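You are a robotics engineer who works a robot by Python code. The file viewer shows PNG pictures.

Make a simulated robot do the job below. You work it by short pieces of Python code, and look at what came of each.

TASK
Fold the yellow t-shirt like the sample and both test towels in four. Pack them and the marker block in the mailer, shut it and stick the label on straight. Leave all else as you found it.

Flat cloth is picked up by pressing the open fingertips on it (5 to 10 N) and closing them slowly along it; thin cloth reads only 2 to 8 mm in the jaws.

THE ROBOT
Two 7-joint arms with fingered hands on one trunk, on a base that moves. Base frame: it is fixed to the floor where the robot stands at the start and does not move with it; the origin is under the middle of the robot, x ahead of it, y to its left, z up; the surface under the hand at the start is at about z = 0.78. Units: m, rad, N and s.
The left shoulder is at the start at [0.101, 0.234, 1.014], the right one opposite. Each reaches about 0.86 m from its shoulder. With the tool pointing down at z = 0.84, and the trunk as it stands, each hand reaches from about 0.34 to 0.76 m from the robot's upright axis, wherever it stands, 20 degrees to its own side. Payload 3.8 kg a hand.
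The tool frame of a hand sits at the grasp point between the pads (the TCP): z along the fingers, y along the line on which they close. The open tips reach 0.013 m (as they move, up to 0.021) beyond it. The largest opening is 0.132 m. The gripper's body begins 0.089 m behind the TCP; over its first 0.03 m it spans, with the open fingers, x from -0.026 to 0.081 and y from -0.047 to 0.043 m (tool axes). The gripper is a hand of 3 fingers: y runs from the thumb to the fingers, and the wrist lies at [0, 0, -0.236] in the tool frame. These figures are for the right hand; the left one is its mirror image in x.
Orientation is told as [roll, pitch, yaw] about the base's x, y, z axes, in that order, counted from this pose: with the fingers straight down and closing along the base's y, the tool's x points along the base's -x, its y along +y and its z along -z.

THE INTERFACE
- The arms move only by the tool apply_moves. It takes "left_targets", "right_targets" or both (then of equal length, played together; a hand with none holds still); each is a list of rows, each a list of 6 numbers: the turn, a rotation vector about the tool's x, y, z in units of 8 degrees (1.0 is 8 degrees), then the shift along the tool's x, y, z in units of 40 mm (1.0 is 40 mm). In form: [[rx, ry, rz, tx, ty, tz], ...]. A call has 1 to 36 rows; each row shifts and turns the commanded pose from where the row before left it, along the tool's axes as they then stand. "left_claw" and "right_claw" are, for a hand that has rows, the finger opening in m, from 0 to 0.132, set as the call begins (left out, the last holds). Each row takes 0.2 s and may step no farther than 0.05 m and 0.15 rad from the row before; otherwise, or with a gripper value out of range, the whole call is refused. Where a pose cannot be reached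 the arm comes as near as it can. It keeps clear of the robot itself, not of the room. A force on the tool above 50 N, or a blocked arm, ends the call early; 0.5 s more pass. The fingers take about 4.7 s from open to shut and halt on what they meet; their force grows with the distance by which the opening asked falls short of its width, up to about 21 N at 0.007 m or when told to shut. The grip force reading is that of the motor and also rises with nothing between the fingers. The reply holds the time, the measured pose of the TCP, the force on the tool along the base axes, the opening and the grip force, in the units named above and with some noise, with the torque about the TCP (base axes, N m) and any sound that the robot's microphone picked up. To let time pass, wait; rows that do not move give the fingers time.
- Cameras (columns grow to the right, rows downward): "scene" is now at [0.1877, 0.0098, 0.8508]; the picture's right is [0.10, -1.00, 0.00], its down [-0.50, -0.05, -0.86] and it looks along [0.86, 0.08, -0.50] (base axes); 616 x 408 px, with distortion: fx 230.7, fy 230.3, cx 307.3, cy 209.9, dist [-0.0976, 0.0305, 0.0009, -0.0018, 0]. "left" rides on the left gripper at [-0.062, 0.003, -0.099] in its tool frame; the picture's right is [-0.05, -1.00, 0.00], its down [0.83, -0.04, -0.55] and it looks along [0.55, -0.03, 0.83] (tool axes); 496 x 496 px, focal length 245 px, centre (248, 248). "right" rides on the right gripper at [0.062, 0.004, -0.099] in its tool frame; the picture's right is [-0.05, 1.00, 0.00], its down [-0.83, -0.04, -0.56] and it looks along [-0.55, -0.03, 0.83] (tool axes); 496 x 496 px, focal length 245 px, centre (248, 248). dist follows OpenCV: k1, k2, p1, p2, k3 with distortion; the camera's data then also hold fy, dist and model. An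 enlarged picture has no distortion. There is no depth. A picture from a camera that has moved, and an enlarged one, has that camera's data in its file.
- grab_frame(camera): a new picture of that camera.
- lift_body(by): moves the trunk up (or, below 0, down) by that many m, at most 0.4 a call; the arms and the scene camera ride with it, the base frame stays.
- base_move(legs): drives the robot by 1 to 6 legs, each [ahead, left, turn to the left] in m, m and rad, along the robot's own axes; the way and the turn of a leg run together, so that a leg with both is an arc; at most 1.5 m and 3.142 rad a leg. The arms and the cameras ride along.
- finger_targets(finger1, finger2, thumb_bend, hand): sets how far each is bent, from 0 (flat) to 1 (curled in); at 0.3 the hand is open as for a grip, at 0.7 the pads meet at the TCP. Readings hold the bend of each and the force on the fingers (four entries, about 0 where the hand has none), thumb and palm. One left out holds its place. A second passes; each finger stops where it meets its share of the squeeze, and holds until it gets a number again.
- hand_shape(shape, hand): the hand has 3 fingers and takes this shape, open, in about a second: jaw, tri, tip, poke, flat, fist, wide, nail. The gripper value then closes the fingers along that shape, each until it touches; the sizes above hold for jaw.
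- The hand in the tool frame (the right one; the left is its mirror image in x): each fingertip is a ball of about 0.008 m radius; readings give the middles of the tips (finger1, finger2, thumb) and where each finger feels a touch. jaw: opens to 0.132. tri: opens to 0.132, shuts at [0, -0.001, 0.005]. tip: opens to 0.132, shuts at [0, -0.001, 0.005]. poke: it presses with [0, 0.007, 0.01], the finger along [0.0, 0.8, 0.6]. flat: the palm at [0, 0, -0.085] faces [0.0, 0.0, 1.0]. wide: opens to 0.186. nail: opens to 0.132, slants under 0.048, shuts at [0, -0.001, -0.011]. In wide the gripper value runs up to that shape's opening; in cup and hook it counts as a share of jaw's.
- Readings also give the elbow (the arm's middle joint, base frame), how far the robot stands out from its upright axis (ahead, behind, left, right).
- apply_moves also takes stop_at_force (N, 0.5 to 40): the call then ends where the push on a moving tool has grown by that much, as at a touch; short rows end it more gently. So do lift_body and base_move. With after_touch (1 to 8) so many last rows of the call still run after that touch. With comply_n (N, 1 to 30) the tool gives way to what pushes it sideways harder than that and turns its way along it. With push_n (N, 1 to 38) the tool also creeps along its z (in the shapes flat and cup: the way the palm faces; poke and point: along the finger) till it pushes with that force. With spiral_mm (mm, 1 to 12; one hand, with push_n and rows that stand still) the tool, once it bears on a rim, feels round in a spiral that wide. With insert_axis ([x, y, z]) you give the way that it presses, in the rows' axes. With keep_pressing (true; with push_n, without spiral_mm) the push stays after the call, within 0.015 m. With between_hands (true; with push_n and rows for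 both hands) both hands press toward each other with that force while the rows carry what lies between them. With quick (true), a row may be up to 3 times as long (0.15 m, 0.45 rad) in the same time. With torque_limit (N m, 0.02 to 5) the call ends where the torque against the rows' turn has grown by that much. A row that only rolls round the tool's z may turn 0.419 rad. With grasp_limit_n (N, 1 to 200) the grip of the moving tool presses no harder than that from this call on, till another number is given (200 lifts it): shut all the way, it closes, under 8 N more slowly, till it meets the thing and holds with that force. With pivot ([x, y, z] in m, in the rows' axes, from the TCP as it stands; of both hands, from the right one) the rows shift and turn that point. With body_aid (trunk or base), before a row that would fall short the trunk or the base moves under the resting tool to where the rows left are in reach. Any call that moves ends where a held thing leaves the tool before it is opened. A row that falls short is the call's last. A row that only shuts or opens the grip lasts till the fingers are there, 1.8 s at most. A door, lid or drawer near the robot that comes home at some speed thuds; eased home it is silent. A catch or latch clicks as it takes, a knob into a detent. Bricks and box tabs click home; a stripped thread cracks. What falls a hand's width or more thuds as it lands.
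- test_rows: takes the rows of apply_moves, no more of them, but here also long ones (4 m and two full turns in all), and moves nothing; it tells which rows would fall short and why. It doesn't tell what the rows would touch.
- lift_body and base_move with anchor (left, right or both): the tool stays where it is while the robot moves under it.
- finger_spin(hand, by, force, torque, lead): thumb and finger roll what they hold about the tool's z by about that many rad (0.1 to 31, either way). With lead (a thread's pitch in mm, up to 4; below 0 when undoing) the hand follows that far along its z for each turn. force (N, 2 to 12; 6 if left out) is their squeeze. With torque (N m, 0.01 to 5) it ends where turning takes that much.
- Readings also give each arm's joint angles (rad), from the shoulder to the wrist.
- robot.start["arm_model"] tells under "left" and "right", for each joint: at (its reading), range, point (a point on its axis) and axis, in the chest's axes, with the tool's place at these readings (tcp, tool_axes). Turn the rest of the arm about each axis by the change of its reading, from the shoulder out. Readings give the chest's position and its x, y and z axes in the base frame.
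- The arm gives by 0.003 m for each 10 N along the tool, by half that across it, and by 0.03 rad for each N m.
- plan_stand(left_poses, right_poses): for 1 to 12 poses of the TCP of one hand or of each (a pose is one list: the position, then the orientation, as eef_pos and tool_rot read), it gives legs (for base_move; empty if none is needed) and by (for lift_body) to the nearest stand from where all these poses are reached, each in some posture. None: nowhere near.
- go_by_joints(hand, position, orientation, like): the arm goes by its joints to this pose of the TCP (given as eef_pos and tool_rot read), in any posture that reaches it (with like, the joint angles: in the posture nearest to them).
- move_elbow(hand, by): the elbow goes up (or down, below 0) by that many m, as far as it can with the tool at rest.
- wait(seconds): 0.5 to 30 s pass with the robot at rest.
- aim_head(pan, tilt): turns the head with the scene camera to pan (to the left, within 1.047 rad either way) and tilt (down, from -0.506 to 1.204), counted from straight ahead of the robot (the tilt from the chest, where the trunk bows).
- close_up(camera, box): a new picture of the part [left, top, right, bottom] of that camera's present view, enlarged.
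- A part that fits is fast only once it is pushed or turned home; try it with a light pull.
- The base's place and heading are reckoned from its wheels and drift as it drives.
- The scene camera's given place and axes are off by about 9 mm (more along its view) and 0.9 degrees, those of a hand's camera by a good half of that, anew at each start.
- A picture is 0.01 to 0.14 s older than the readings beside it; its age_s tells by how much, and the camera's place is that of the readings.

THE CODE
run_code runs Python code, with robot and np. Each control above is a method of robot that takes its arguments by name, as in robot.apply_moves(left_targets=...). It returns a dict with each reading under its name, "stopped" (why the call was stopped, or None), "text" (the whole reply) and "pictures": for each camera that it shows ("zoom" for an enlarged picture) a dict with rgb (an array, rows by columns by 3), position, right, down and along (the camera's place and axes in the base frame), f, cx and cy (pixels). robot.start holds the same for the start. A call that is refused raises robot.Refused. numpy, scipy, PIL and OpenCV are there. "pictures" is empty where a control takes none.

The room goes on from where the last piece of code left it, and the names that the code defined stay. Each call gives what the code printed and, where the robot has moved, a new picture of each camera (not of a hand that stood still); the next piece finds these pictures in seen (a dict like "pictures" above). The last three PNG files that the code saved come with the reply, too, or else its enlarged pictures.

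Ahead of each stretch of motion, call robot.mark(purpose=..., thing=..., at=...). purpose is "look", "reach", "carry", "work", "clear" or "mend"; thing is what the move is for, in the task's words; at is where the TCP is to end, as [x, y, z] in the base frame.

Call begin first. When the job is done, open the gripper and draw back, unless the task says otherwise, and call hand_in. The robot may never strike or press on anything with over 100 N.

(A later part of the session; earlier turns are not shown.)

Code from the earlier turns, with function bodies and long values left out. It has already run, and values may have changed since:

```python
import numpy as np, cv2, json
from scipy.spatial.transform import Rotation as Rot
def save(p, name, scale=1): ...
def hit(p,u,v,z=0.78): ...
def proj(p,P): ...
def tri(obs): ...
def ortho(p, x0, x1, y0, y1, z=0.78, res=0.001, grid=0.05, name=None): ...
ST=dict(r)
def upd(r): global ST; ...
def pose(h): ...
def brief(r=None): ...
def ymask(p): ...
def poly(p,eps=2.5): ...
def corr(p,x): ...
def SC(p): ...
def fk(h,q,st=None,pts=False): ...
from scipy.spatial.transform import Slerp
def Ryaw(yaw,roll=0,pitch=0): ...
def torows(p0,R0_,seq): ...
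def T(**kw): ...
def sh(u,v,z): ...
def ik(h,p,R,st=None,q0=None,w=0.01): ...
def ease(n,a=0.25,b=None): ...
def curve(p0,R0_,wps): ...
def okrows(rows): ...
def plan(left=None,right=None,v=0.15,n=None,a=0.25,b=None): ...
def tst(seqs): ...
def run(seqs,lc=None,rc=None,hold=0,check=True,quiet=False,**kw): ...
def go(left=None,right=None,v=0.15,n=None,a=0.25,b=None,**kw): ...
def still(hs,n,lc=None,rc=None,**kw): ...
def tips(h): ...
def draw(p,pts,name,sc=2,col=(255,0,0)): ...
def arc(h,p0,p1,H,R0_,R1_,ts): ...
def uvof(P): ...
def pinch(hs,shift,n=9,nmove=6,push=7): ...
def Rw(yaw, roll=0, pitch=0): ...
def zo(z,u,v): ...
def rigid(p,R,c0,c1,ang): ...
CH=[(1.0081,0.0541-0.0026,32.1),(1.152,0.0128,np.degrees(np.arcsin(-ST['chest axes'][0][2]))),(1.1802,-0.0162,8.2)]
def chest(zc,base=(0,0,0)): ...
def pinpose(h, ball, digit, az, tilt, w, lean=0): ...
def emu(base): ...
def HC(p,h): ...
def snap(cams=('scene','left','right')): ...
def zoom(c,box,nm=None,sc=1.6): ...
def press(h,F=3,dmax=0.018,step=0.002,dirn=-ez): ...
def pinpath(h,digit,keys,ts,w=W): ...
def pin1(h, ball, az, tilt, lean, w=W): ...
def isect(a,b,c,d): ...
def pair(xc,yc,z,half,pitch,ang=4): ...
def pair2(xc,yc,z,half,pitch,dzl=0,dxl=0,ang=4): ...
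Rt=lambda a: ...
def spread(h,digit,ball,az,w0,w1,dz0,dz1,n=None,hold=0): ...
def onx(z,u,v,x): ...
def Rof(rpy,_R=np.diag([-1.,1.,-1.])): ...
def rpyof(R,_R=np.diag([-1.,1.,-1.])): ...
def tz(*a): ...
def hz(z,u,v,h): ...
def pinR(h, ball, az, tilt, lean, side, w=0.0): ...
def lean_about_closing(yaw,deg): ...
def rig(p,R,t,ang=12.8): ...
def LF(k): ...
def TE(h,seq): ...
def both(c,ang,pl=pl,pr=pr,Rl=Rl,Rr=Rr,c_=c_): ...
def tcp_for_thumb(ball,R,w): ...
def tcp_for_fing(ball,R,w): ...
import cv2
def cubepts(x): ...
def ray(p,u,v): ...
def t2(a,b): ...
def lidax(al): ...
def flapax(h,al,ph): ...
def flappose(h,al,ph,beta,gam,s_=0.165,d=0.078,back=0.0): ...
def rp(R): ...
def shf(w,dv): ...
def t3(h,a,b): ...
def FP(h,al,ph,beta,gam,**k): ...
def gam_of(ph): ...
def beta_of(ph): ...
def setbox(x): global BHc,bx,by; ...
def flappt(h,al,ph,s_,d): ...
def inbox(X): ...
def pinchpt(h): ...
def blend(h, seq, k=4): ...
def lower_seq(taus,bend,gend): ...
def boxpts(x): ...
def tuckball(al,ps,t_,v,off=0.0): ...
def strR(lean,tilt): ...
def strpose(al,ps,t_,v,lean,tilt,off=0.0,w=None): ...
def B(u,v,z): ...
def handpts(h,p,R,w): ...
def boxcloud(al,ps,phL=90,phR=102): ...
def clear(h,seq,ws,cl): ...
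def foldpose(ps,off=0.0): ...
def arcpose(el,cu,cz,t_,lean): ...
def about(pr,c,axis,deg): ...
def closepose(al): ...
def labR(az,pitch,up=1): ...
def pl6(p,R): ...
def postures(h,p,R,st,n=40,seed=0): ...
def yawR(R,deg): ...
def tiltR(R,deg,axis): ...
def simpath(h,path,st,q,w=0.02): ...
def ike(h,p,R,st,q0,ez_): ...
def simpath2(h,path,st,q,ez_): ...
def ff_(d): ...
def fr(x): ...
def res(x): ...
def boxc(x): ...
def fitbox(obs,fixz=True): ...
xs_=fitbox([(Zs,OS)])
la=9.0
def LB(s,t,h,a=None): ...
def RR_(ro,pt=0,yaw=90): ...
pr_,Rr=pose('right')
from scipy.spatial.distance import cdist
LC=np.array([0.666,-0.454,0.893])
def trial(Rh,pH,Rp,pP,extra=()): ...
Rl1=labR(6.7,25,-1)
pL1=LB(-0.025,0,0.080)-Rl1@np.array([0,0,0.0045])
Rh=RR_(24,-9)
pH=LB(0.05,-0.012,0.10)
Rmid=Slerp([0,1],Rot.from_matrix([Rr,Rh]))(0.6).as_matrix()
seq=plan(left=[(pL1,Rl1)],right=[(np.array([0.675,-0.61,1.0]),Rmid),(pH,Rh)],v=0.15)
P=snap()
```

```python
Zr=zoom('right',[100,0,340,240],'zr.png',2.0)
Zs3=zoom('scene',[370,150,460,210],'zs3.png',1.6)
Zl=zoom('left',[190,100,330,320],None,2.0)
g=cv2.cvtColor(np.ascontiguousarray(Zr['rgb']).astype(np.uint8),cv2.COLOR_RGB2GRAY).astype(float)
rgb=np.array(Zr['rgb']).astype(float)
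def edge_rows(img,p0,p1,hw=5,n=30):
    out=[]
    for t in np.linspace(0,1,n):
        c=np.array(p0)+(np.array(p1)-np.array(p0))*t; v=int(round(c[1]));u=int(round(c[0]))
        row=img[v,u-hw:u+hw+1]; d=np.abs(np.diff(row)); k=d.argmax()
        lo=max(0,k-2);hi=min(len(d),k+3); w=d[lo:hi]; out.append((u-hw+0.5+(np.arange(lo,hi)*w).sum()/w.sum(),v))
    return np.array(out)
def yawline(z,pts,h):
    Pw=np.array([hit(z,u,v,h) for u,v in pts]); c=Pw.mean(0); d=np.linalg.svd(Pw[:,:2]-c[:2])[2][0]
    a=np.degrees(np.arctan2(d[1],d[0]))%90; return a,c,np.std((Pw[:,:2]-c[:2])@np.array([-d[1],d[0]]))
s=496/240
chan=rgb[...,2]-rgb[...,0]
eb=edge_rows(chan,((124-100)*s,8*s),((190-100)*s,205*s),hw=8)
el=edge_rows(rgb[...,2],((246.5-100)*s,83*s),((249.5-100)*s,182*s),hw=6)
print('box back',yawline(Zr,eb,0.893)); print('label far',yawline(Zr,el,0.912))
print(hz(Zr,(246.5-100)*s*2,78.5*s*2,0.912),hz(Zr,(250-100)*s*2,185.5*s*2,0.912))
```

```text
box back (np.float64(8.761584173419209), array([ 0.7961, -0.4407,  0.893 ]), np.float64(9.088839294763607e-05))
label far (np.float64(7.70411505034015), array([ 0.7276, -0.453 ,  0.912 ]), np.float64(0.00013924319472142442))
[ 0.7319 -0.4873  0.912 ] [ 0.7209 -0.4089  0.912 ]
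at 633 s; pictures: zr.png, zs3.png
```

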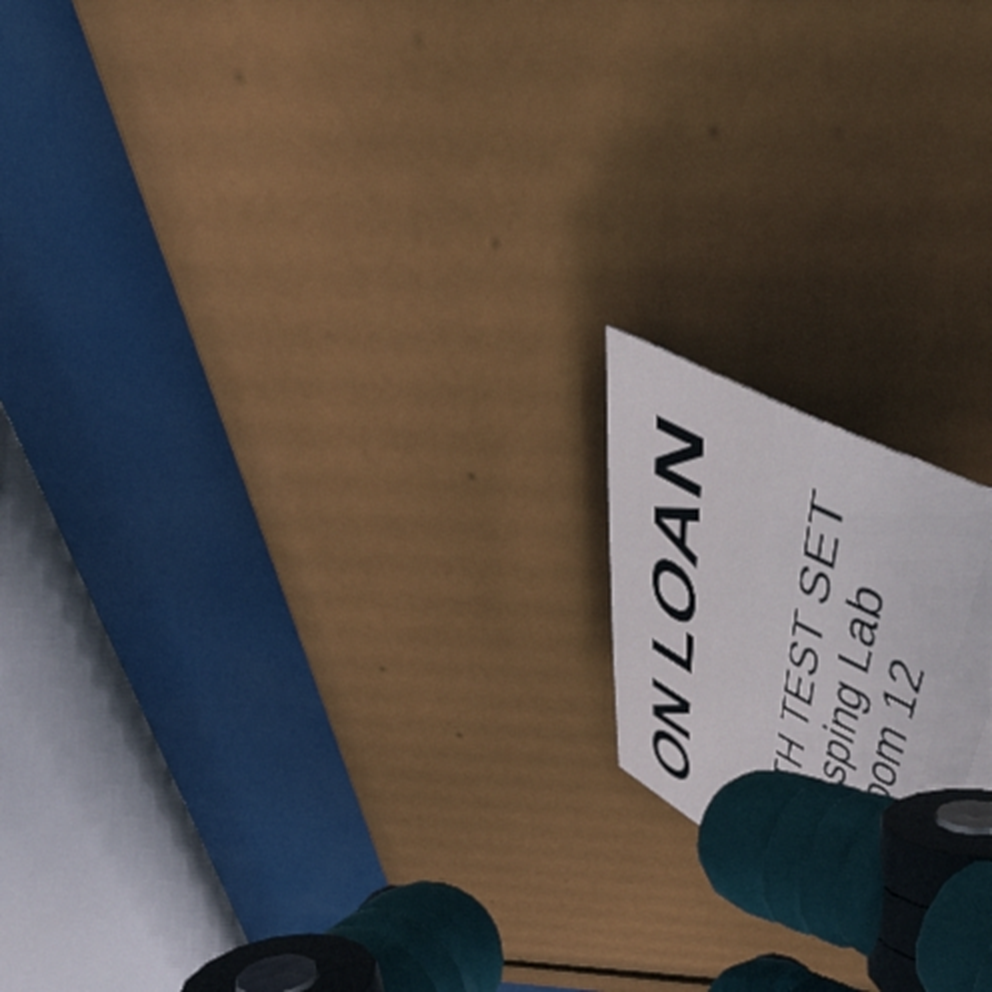

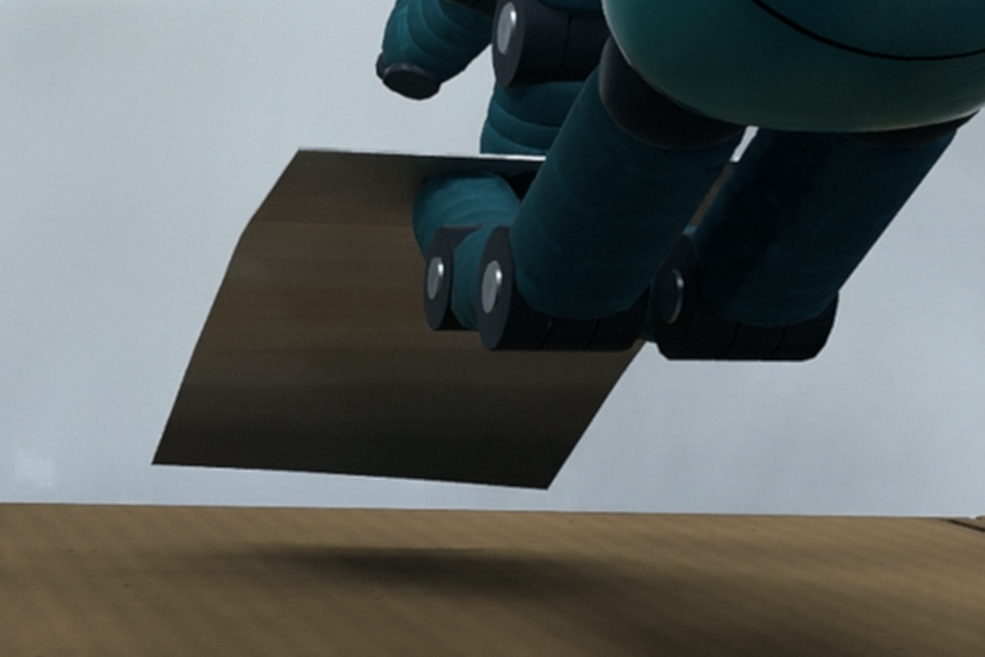

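```python
def rayd(z,u,v):
    a=np.array(z['position']);
    d=np.array(z['along'])+(u-z['cx'])/z['f']*np.array(z['right'])+(v-z['cy'])/z['f']*np.array(z['down']);return d/np.linalg.norm(d)
def pn(z,a,b): 
    n=np.cross(rayd(z,*a),rayd(z,*b));return n/np.linalg.norm(n)
def fitl(pts):
    k=np.polyfit(pts[:,1],pts[:,0],1);return (np.polyval(k,pts[0,1]),pts[0,1]),(np.polyval(k,pts[-1,1]),pts[-1,1])
def edir(n1,n2):
    d=np.cross(n1,n2);d/=np.linalg.norm(d);return d if d[1]>0 else -d
dl=edir(pn(Zr,*fitl(el)),pn(Zs3,(152/1.6,463/1.6),(547/1.6,489/1.6)))
db=edir(pn(Zr,*fitl(eb)),pn(Zs3,(0,503.5/1.6),(960/1.6,517/1.6)))
for d in (dl,db): print(d.round(4),'yaw',np.degrees(np.arctan2(-d[0],d[1])).round(2),'roll',np.degrees(np.arcsin(d[2])).round(2))
print(tz((Zr,606,324),(Zs3,547,489)),tz((Zr,619,767),(Zs3,152,463)))
ax=np.cross(dl,db);print(np.degrees(ax))
pl_,Rl=pose('left');print('edge in tool',dl@Rl)
```

```text
[-0.1414  0.9884  0.0551] yaw 8.14 roll 3.16
[-0.1515  0.9885 -0.0002] yaw 8.72 roll -0.01
(array([ 0.7327, -0.4836,  0.9071]), [5.974329722020976, 4.6773114498957575]) (array([ 0.7211, -0.4075,  0.9116]), [1.578707819946222, 1.8804616878519416])
[-3.1316 -0.48    0.5747]
edge in tool [-0.9981 -0.0377 -0.0494]
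at 633 s; pictures: none, as the robot has not moved
```

```python
la=8.75
Qc=Rot.from_rotvec(ax).as_matrix()
pl_,Rl=pose('left'); pin0=pl_+Rl@np.array([0,0,0.0045])
uu=np.array([np.cos(np.radians(la)),np.sin(np.radians(la)),0]); vv=np.array([-uu[1],uu[0],0])
R2=Qc@Rl; R3=tiltR(R2,9,vv)
pin1=pin0+np.array([0,0,-0.013])+0.002*vv+0.003*uu
pin2=pin1-0.012*uu; pin2[2]=0.893+0.003+0.030
w=[(pin1-R2@np.array([0,0,0.0045]),R2),(pin2-R3@np.array([0,0,0.0045]),R3)]
print(w[1][0],handpts('left',*w[1],0.0)[:,2].min()-0.01-0.893,handpts('left',*w[1],0.014)[:,2].min()-0.01-0.893)
seq=plan(left=w,n=10)
print(tst(seq))
robot.mark(purpose='carry',thing='label',at=w[1][0].round(3).tolist())
r=run(seq,stop_at_force=4)
print(ST['left_elbow'])
Zr=zoom('right',[100,0,400,300],'zr.png',2.0)
Zs3=zoom('scene',[360,160,480,240],'zs3.png',1.6)
```

```text
[ 0.6282 -0.4575  0.9285] 0.009590638020194664 0.005296086760967489
['every row is in reach']
t=636.1 stop=None base=[0.0162, -0.4204, 0.057] chest=[0.0571, -0.4185, 1.0763]
 l p=[0.6284, -0.4577, 0.9289] rpy=[-56.2   3.3  97.8] F=[-0.1, -0.2, 1.0] w=0.0 g=12.2 ff=[5.5, 5.1, 0.0, 0.0, 10.6, 0.0] q=[1.726, 0.353, -1.033, 1.696, 0.279, -1.785, -1.681]
 r p=[0.7165, -0.4587, 0.9939] rpy=[-10.1 -23.7 103. ] F=[-0.2, -0.1, 0.2] w=0.0217 g=0.0 ff=[0.1, 0.0, 0.1, 0.1, 0.0, 0.0] q=[2.009, 0.679, -0.862, 0.752, -1.538, 1.602, 0.41]
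[0.4, -0.1879, 0.9902]
at 636 s; pictures: scene, left, zr.png, zs3.png
```

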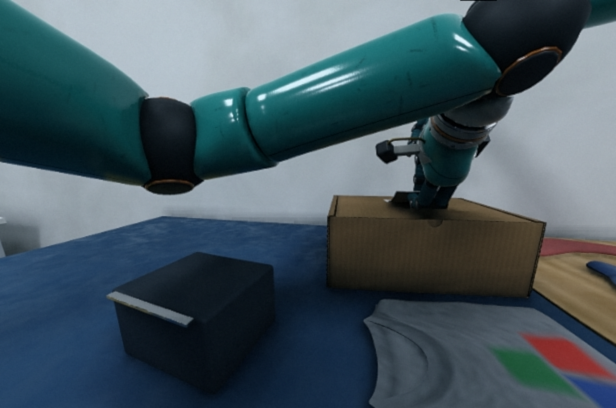

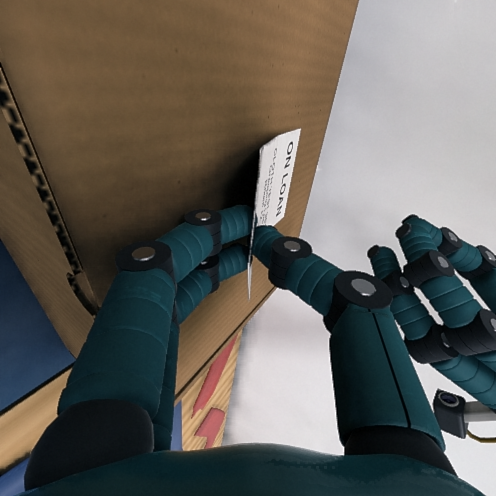

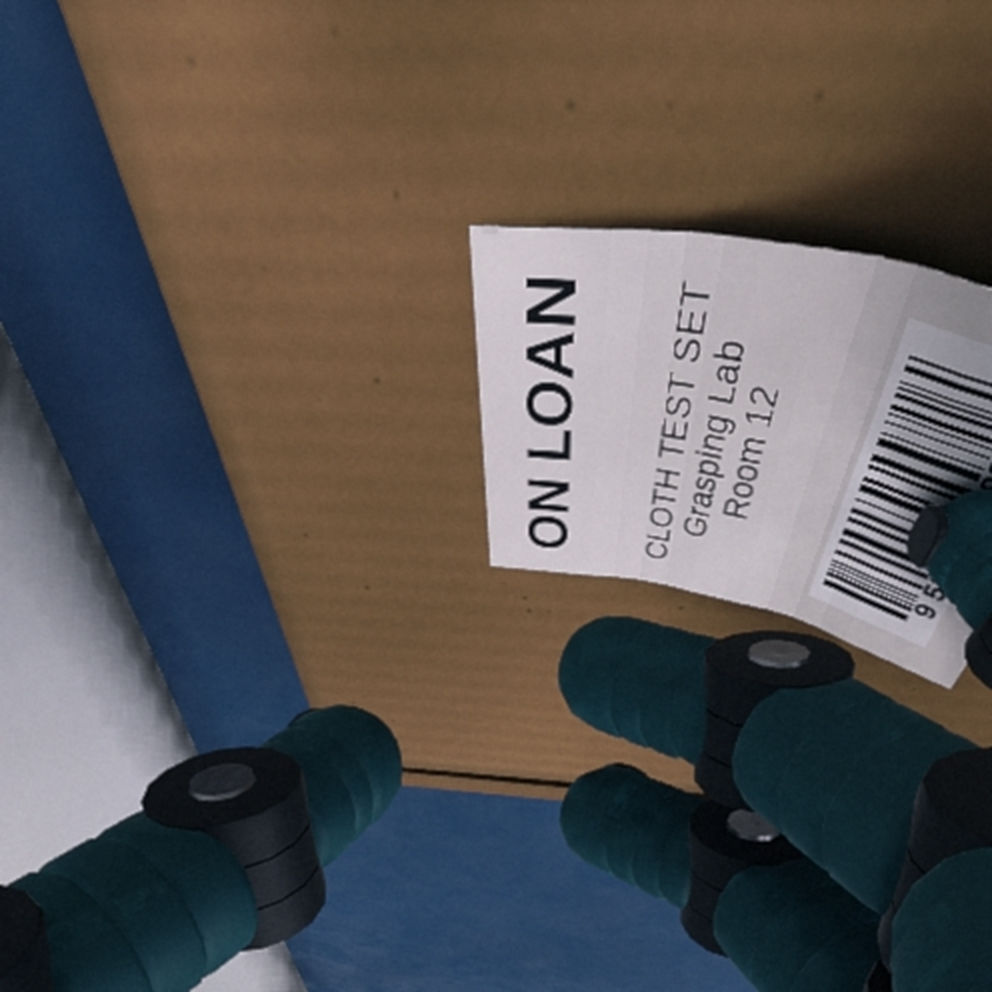

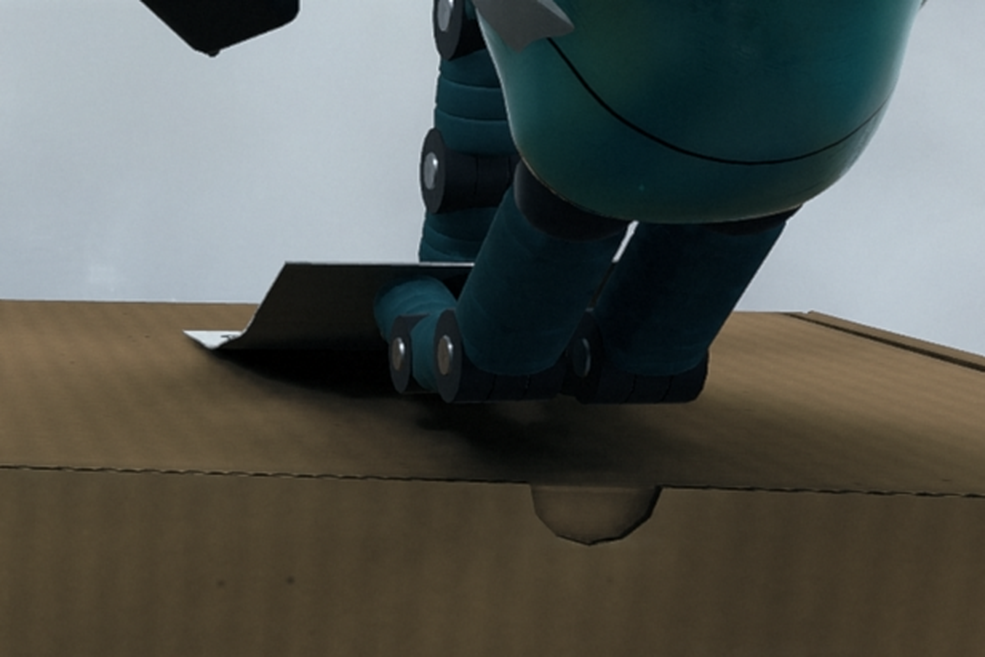

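```python
rgb=np.array(Zr['rgb']).astype(float)
eb=edge_rows(rgb[...,2]-rgb[...,0],(64/2,14/2),(300/2,680/2),hw=8)
el=edge_rows(rgb[...,2],(471/2,236/2),(490/2,556/2),hw=6)
print('box back',yawline(Zr,eb,0.893)); print('label far',yawline(Zr,el,0.893))
FRl=hz(Zr,469.5,225,0.893);FLl=hz(Zr,490.5,566,0.893);print(FRl,FLl,np.linalg.norm(FRl-FLl))
for a,b in(((469.5,225),(600,227)),((490.5,566),(600,576))):
    A_,B_=hz(Zr,*a,0.893),hz(Zr,*b,0.893);d=A_-B_;print(np.degrees(np.arctan2(d[1],d[0])),np.linalg.norm(d))
print(hz(Zr,410,786,0.893),hz(Zr,555,799,0.893))
print(ortho(Zr,0.60,0.83,-0.55,-0.29,z=0.893,res=0.0003,grid=0,name='o.png').shape)
```

```text
box back (np.float64(8.80125181907647), array([ 0.7963, -0.4413,  0.893 ]), np.float64(5.0678658100516524e-05))
label far (np.float64(9.108519228300835), array([ 0.7319, -0.4498,  0.893 ]), np.float64(4.4615127037075757e-05))
[ 0.7371 -0.4837  0.893 ] [ 0.7246 -0.4065  0.893 ] 0.0782616517920823
8.72422141889502 0.02377884459406179
6.659330857423796 0.028935236879617063
[ 0.7435 -0.294   0.893 ] [ 0.6886 -0.3028  0.893 ]
(767, 867, 3)
at 636 s; pictures: o.png
```

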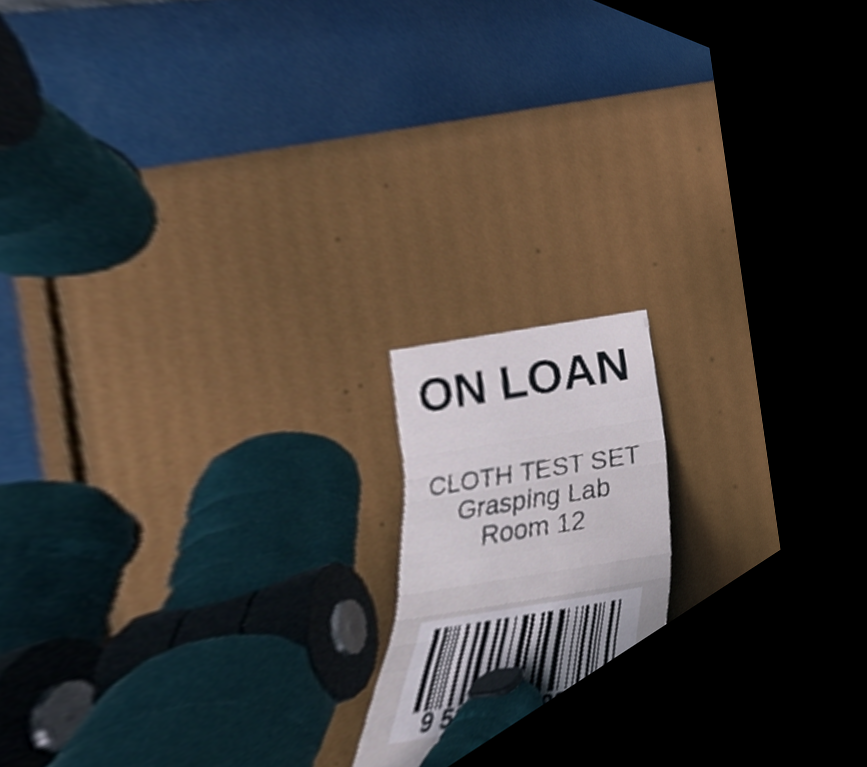

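```python
FEc=(FRl+FLl)/2
def LP(d,t=0,h=0): return FEc-d*uu+t*vv+np.array([0,0,h])   # d from the far edge toward the robot
def lowball(R,w):
    Lb=np.array([[0.012,w/2+0.008,0.005],[-0.012,w/2+0.008,0.005],[0,-(w/2+0.0085),0.004]])@R.T
    return Lb[Lb[:,2].argmin()],Lb
for ro,pt in((6,0),(10,0),(12,-4)):
    Rp=RR_(ro,pt); b,Lb=lowball(Rp,0.006)
    pP=LP(0.02,0,0.008)-np.array([0,0,b[2]])
    print(ro,pt,(Lb[:,2]-b[2]).round(4),T(right=[(pP+[0,0,0.04],RR_((ro+24)/2,(pt-9)/2)),(pP+[0,0,0.006],Rp),(pP-[0,0,0.012],Rp)]).split('\n')[0][:150], cdist(handpts('left',*pose('left'),0.0),handpts('right',pP,Rp,0.006)).min().round(3))
```

```text
6 0 [0.     0.0025 0.0022] right hand would fall short: row 2 (row 2: the arm is stretched; short by 0.004 m and 0.017 rad; another posture of the arm reaches the last pose; wit 0.044
10 0 [0.     0.0042 0.0031] every row is in reach 0.044
12 -4 [0.    0.005 0.005] every row is in reach 0.041
at 636 s; pictures: scene
```

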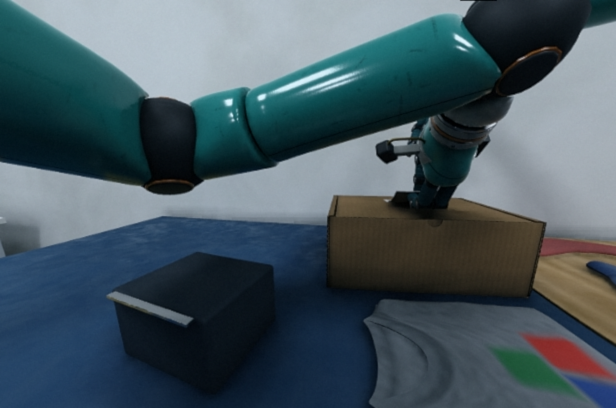

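```python
Rp=RR_(12,-3); b,Lb=lowball(Rp,0.006)
pP=LP(0.019,0,0.008)-b*np.array([1,0.5,1])
robot.mark(purpose='work',thing='label',at=pP.round(3).tolist())
r=go(right=[(pP+[0,0,0.007],Rp)],n=8,a=0.3,b=0.45,rc=0.006)
F0=np.array(ST['right_force'])
r=press('right',F=4,dmax=0.02,step=0.002)
print(pP,tips('right'),ST['right_finger forces'],ST['right_elbow'],ST['left_elbow'])
Zs3=zoom('scene',[320,160,560,300],'zs3.png',1.8)
```

```text
t=638.2 stop=None base=[0.0162, -0.4204, 0.057] chest=[0.0571, -0.4184, 1.0763]
 l p=[0.6286, -0.4575, 0.9289] rpy=[-56.3   3.3  97.8] F=[-0.5, -0.1, 0.8] w=0.0 g=12.1 ff=[5.6, 5.2, 0.0, 0.1, 10.7, 0.0] q=[1.726, 0.353, -1.033, 1.695, 0.279, -1.785, -1.681]
 r p=[0.7203, -0.4412, 0.9158] rpy=[ -2.8 -12.2  99.6] F=[0.0, -0.1, 0.3] w=0.0056 g=0.1 ff=[0.0, 0.0, 0.0, 0.0, 0.1, 0.0] q=[2.094, 0.382, -1.014, 0.272, -1.642, 1.611, 0.248]
t=639.6 stop=stopped in row 5 (right hand): the force on the tool changed by as much as was asked; the commanded pose now lies on the row's line, as far along as the tool got base=[0.0162, -0.4204, 0.057] chest=[0.0571, -0.4184, 1.0762]
 l p=[0.6286, -0.4573, 0.9288] rpy=[-56.2   3.3  97.8] F=[0.0, -0.2, 0.8] w=0.0 g=12.3 ff=[5.5, 5.0, 0.0, 0.1, 10.6, 0.0] q=[1.726, 0.353, -1.033, 1.696, 0.279, -1.785, -1.681]
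 r p=[0.72, -0.441, 0.9118] rpy=[ -2.7 -12.1  99.6] F=[-0.1, -0.2, 0.7] w=0.0063 g=0.2 ff=[0.5, 0.0, 0.0, 0.0, 0.1, 0.0] q=[2.079, 0.394, -1.014, 0.309, -1.642, 1.607, 0.267]
[ 0.7209 -0.4419  0.909 ] [[ 0.7107 -0.4538  0.904 ]
 [ 0.7072 -0.4302  0.9083]
 [ 0.7324 -0.4384  0.9085]] [0.5, 0.0, 0.0, 0.0, 0.1, 0.0] [0.4349, -0.5841, 1.1099] [0.4, -0.1879, 0.9902]
at 640 s; pictures: scene, right, zs3.png
```

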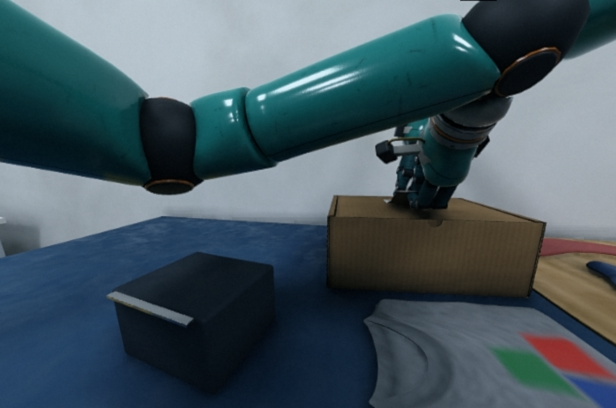

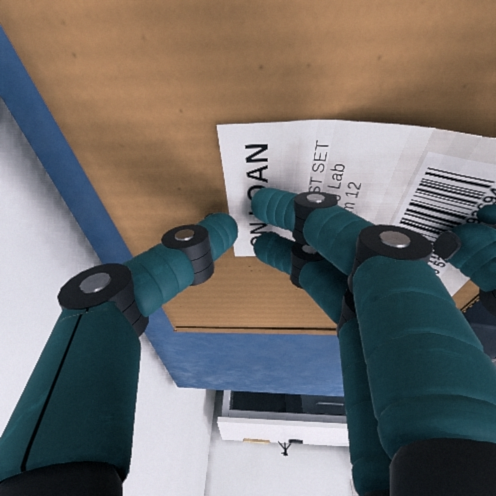

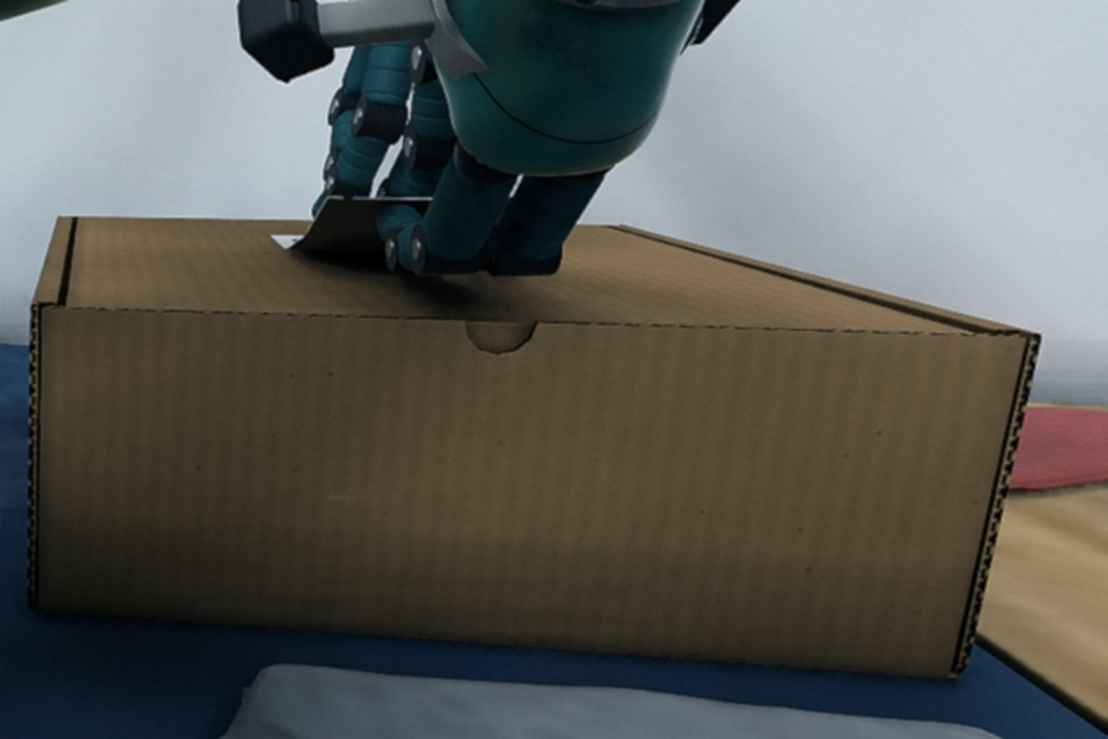

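```python
pl_,Rl=pose('left'); prp,Rrp=pose('right')
zl=Rl[:,2]
w=[(pl_-0.018*uu+np.array([0,0,0.005]),Rl),(pl_-0.05*uu+np.array([0,0.004,0.022]),Rl),(np.array([0.53,-0.33,1.0]),labR(-12,34,-1))]
sl=plan(left=w,n=15,a=0.45,b=0.25)['left']
sl=[(pl_,Rl)]*3+sl
pr2=prp+np.array([0,0,-0.0027])
sr=[((prp+pr2)/2,Rrp)]+[(pr2,Rrp)]*(len(sl)-1)
seq={'left':sl,'right':sr}
print(tst(seq))
simpath2('left',[(pl_,Rl)]+w,ST,np.array(ST['left_joint angles']),1.0)
print([ (handpts('left',a,A,0.012)[:,2].min()-0.01-0.893).round(3) for a,A in sl[2:12]])
```

```text
['every row is in reach']
   [ 0.611 -0.46   0.934] [ 1.76  0.36 -1.07  1.75  0.32 -1.83 -1.62] elbow [ 0.4  -0.19  1.  ] wrist [ 0.42 -0.48  1.07] 0.0
   [ 0.579 -0.461  0.951] [ 1.76  0.35 -1.04  1.85  0.32 -1.95 -1.62] elbow [ 0.4  -0.19  1.  ] wrist [ 0.38 -0.48  1.08] 0.0
   [ 0.53 -0.33  1.  ] [ 1.54  0.84 -0.68  2.4   0.65 -1.8  -1.96] elbow [ 0.36 -0.02  1.  ] wrist [ 0.34 -0.29  1.13] 0.0
[np.float64(0.006), np.float64(0.007), np.float64(0.008), np.float64(0.011), np.float64(0.017), np.float64(0.025), np.float64(0.032), np.float64(0.039), np.float64(0.046), np.float64(0.053)]
at 640 s; pictures: scene
```

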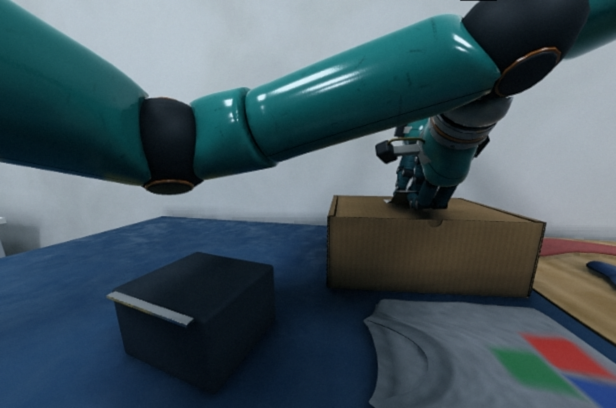

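```python
w=[(pl_-0.018*uu+np.array([0,0,0.005]),Rl),(pl_-0.048*uu+np.array([0,0.008,0.02]),yawR(Rl,-4))]
sl=[(pl_,Rl)]*3+plan(left=w,n=8,a=0.45,b=0.25)['left']
sr=[((prp+pr2)/2,Rrp)]+[(pr2,Rrp)]*(len(sl)-1)
robot.mark(purpose='clear',thing='label',at=w[1][0].round(3).tolist())
r=run({'left':sl,'right':sr},lc=0.013)
print(ST['left_elbow'])
Zs3=zoom('scene',[320,160,560,300],'zs3.png',1.8)
P=snap(('right',)); save(P['right'],'r.png',2.0)
```

```text
t=642.3 stop=None base=[0.0162, -0.4204, 0.057] chest=[0.0567, -0.4183, 1.0762]
 l p=[0.581, -0.4568, 0.9487] rpy=[-56.4   3.4  93.9] F=[-0.2, -0.3, 0.8] w=0.0118 g=0.1 ff=[0.5, 0.0, 0.0, 0.0, 0.0, 0.0] q=[1.719, 0.386, -1.014, 1.901, 0.314, -1.897, -1.677]
 r p=[0.7193, -0.4416, 0.9114] rpy=[ -2.7 -12.1  99.6] F=[-2.0, -0.2, 5.4] w=0.0063 g=0.0 ff=[5.5, 0.0, 0.0, 0.0, 0.0, 0.0] q=[2.077, 0.396, -1.014, 0.312, -1.642, 1.607, 0.269]
[0.3999, -0.1769, 0.9912]
at 642 s; pictures: scene, left, zs3.png, r.png
```

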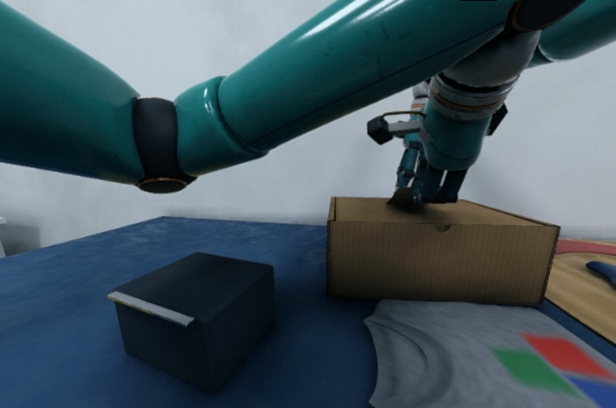

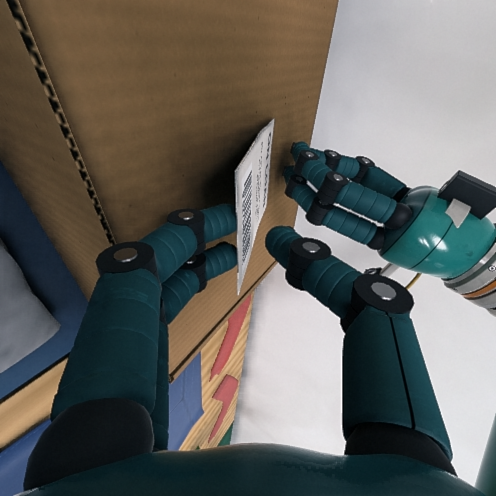

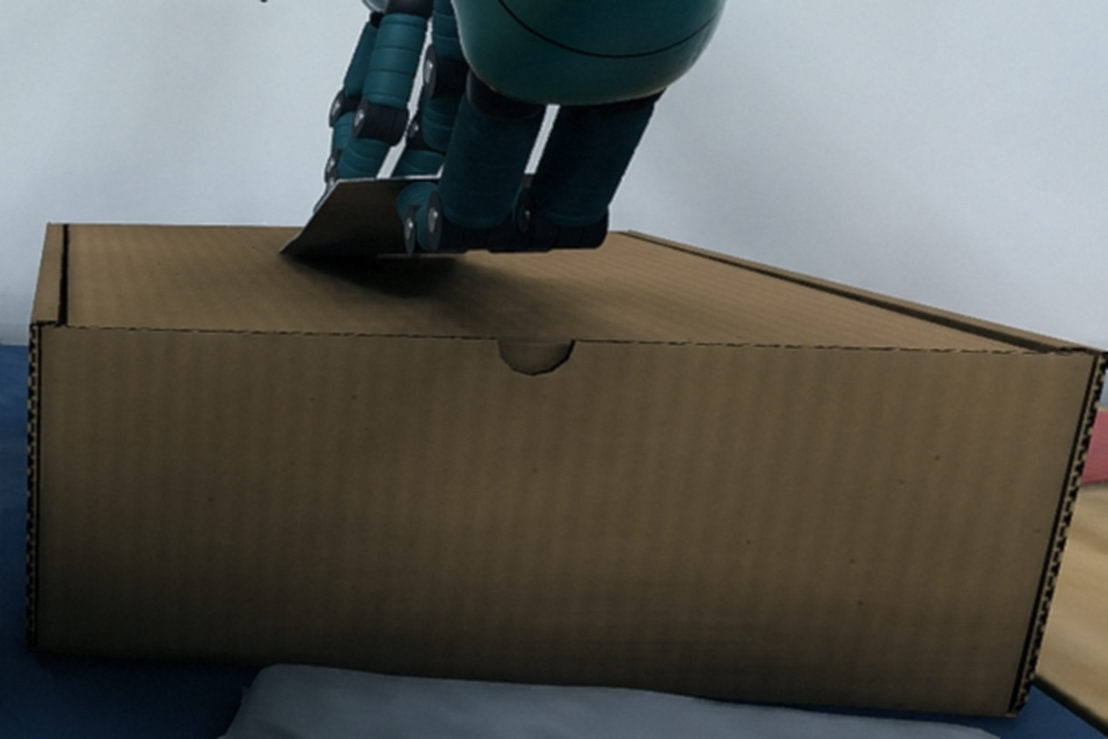

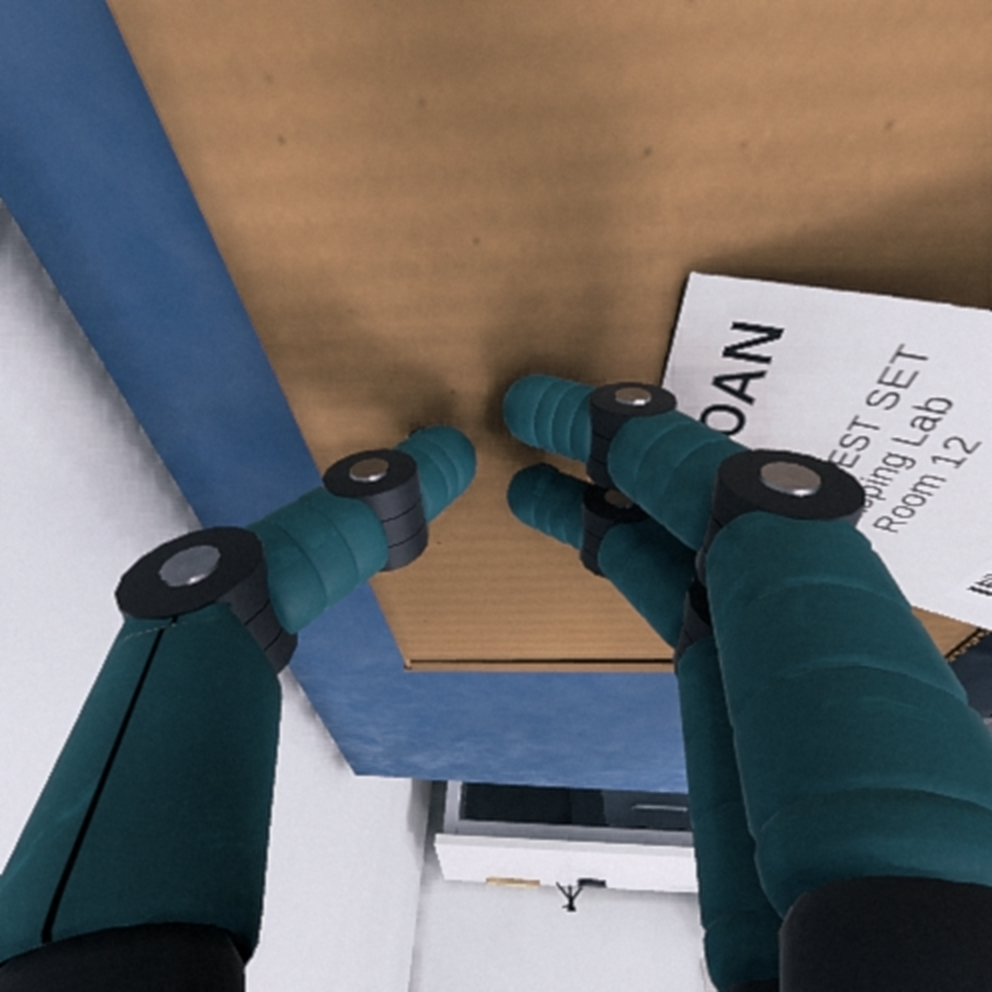

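```python
print(r['text'])
Zl=zoom('left',[170,100,380,310],'zl.png',2.0)
Zs3=zoom('scene',[375,165,465,225],'zs3.png',1.8)
Zs=zoom('scene',[310,160,580,340],'zs.png',2.0)
```

```text
clock: 642.3
left_eef_pos: [0.581, -0.4568, 0.9487]
left_tool_rot: [-0.984, 0.059, 1.638]
left_force: [-0.2, -0.3, 0.8]
left_ft_torque: [0.02, 0.12, 0.02]
left_width: 0.0118
left_gripper_force: 0.1
left_shape: jaw
left_bend: [0.66, 0.66, 0.67]
left_finger forces: [0.5, 0.0, 0.0, 0.0, 0.0, 0.0]
left_fingertips: [[-0.0128, 0.0137, 0.0051], [0.0117, 0.0141, 0.0049], [-0.0007, -0.016, 0.0042]]
left_touch: [[-0.0119, 0.0067, 0.0044], -, -]
left_joint angles: [1.719, 0.386, -1.014, 1.901, 0.314, -1.897, -1.677]
left_elbow: [0.3999, -0.1769, 0.9912]
right_eef_pos: [0.7193, -0.4416, 0.9114]
right_tool_rot: [-0.047, -0.211, 1.738]
right_force: [-2.0, -0.2, 5.4]
right_ft_torque: [-0.07, 0.06, -0.03]
right_width: 0.0063
right_gripper_force: 0.0
right_shape: jaw
right_bend: [0.68, 0.68, 0.68]
right_finger forces: [5.5, 0.0, 0.0, 0.0, 0.0, 0.0]
right_fingertips: [[0.0125, 0.0115, 0.0048], [-0.0118, 0.0111, 0.0056], [0.0002, -0.0125, 0.0039]]
right_touch: [[0.0163, 0.0097, 0.0138], -, -]
right_joint angles: [2.077, 0.396, -1.014, 0.312, -1.642, 1.607, 0.269]
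right_elbow: [0.435, -0.5848, 1.1089]
left joints allow a turn about the tool's z of: [2.269, -3.491]
right joints allow a turn about the tool's z of: [2.793, -3.316]
trunk travel left (down, up): [-0.377, 0.105]
robot x, y, heading: [0.0162, -0.4204, 0.057]
stands out: [0.76, 0.28, 0.31, 0.3]
chest position: [0.0567, -0.4183, 1.0762]
chest axes: [[0.893, 0.0552, -0.4467], [-0.0617, 0.9981, 0.0], [0.4458, 0.0276, 0.8947]]
head pan, tilt: [0.251, 0.202]
stops so far: 4, the hardest at 50 N
at 642 s; pictures: zl.png, zs3.png, zs.png
```

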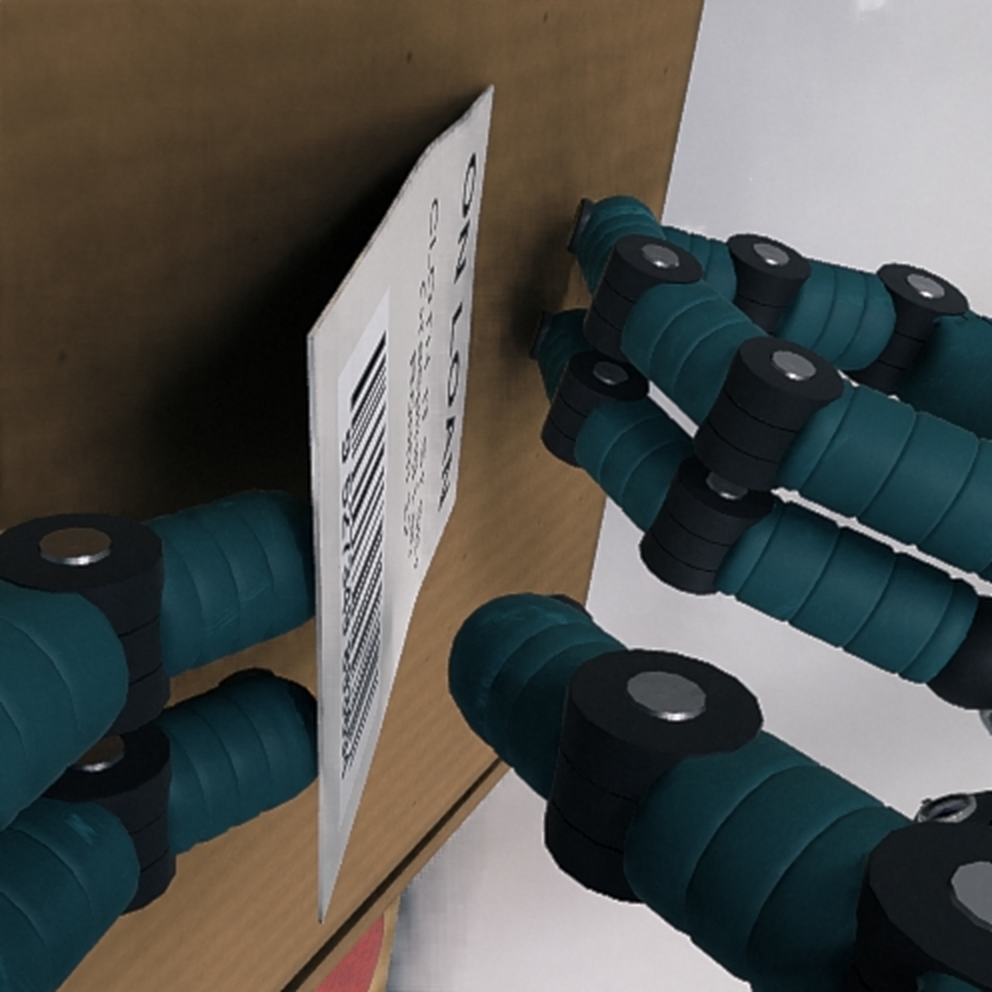

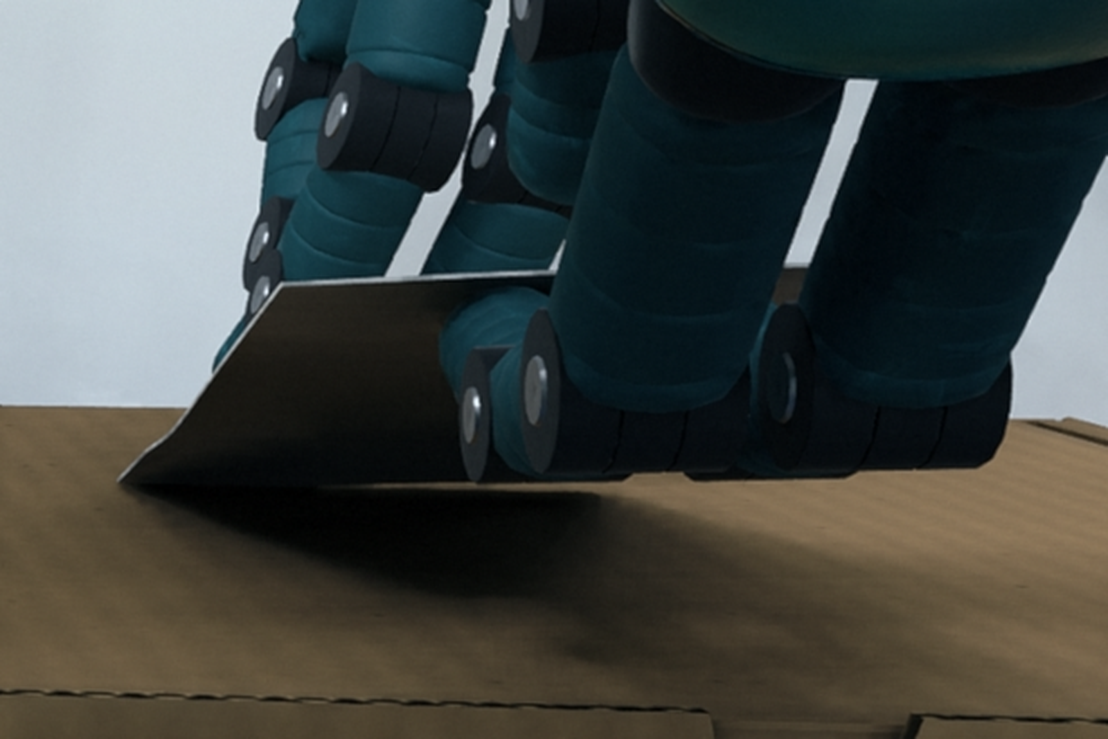

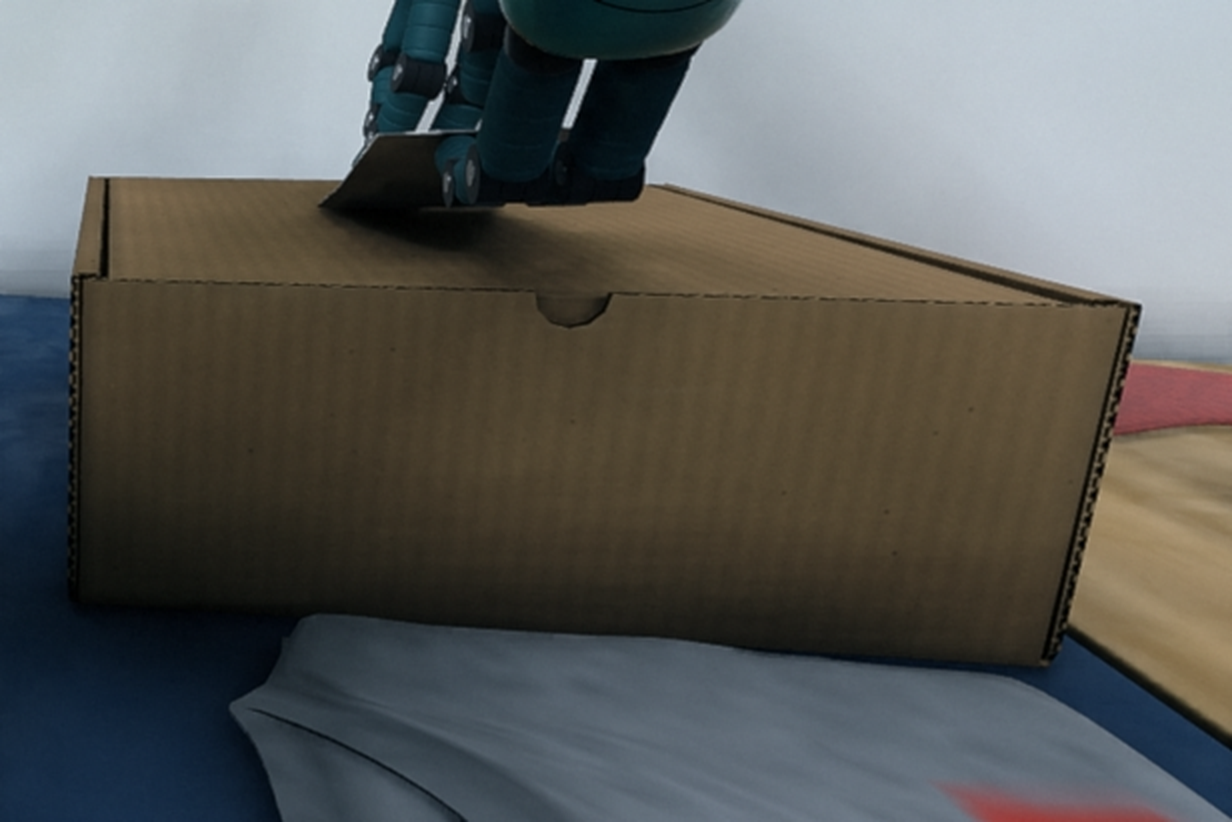

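```python
OS={'FL':(73,274),'FR':(1141,304),'BL':(89,176),'BR':(668,184),'FLb':(69,601),'FRb':(1050,666)}
xn=fitbox([(Zs,OS)]); print('before',xs_.round(4)); print('start of box',BHc)
d=boxc(xn); print({k:v.round(3) for k,v in d.items() if len(k)==2})
pl_,Rl=pose('left')
k1=pl_+Rl@np.array([-0.012,0.0274,-0.0123]); k2=pl_+Rl@np.array([-0.012,0.037,-0.042])
print(k1,k2,proj(Zs3,np.array([k1,k2]))*1.8)
print('knuckle bottoms',onx(Zs3,490,482,k1[0]),onx(Zs3,560,473,k2[0]))
print('far-left corner',hz(Zs3,119,482,xn[5]-0.001))
Pr=P['right']
print(hit(Pr,692/2,271/2,0.894), hit(Pr,692/2,271/2,0.90))
print(tz((Zs3,119,482),(Zl,493,86)), tz((Zs3,282,283),(Zl,308,334)))
```

```text
[ 0.6507 -0.4562  0.1751  0.2325  0.2959  0.8952  0.7816] 10.03 [-0.  1. -3. -2.  1.  1.  0.  0. -0. -0.  4.  1.  1. -0.  1.]
before [ 0.6732 -0.4546  0.1506  0.233   0.296   0.8951  0.7823]
start of box [ 0.7911 -0.4373  0.8955]
{'FL': array([ 0.51 , -0.331,  0.895]), 'FR': array([ 0.562, -0.622,  0.895]), 'BL': array([ 0.739, -0.29 ,  0.895]), 'BR': array([ 0.791, -0.582,  0.895])}
[ 0.5549 -0.4475  0.932 ] [ 0.5249 -0.449   0.9405] [[520.3962 339.67  ]
 [591.5952 290.706 ]]
knuckle bottoms [ 0.5549 -0.4456  0.9151] [ 0.5249 -0.4476  0.921 ]
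far-left corner [ 0.6746 -0.4081  0.8942]
[ 0.6838 -0.4847  0.894 ] [ 0.6861 -0.4868  0.9   ]
(array([ 0.6932, -0.4093,  0.8913]), [2.013860626849099, 2.090283674140893]) (array([ 0.579 , -0.4237,  0.9361]), [2.255477217900913, 3.0083776939346727])
at 642 s; pictures: none, as the robot has not moved
```

```python
r2=robot.grab_frame(camera='left'); print({k:v for k,v in r2.items() if k.startswith('left_') or k in('clock',)})
for k,v in list(globals().items()):
    if isinstance(v,np.ndarray) and v.size<=15 and v.dtype.kind=='f' and v.shape[-1] in(2,3) and v.ndim<=2:
        a=v.reshape(-1,v.shape[-1])
        if ((a[:,0]>0.5)&(a[:,0]<0.9)&(a[:,1]<-0.2)&(a[:,1]>-0.66)).all() and (k[0] in 'BbCcHhMm' or len(a)>=3): print(k,v.round(3).tolist())
st0=robot.start['pictures']; save(st0['scene'],'s0.png',2)
```

```text
{}
b_ [0.687, -0.41, 0.819]
BH [0.798, -0.418, 0.896]
BH0 [0.798, -0.418, 0.896]
BHc [0.791, -0.437, 0.896]
cpt [0.633, -0.584, 0.941]
C_R [0.643, -0.596, 1.047]
B_R [0.818, -0.582, 0.888]
HL [0.795, -0.437, 0.898]
B_ [0.696, -0.41, 0.893]
at 642 s; pictures: s0.png
```

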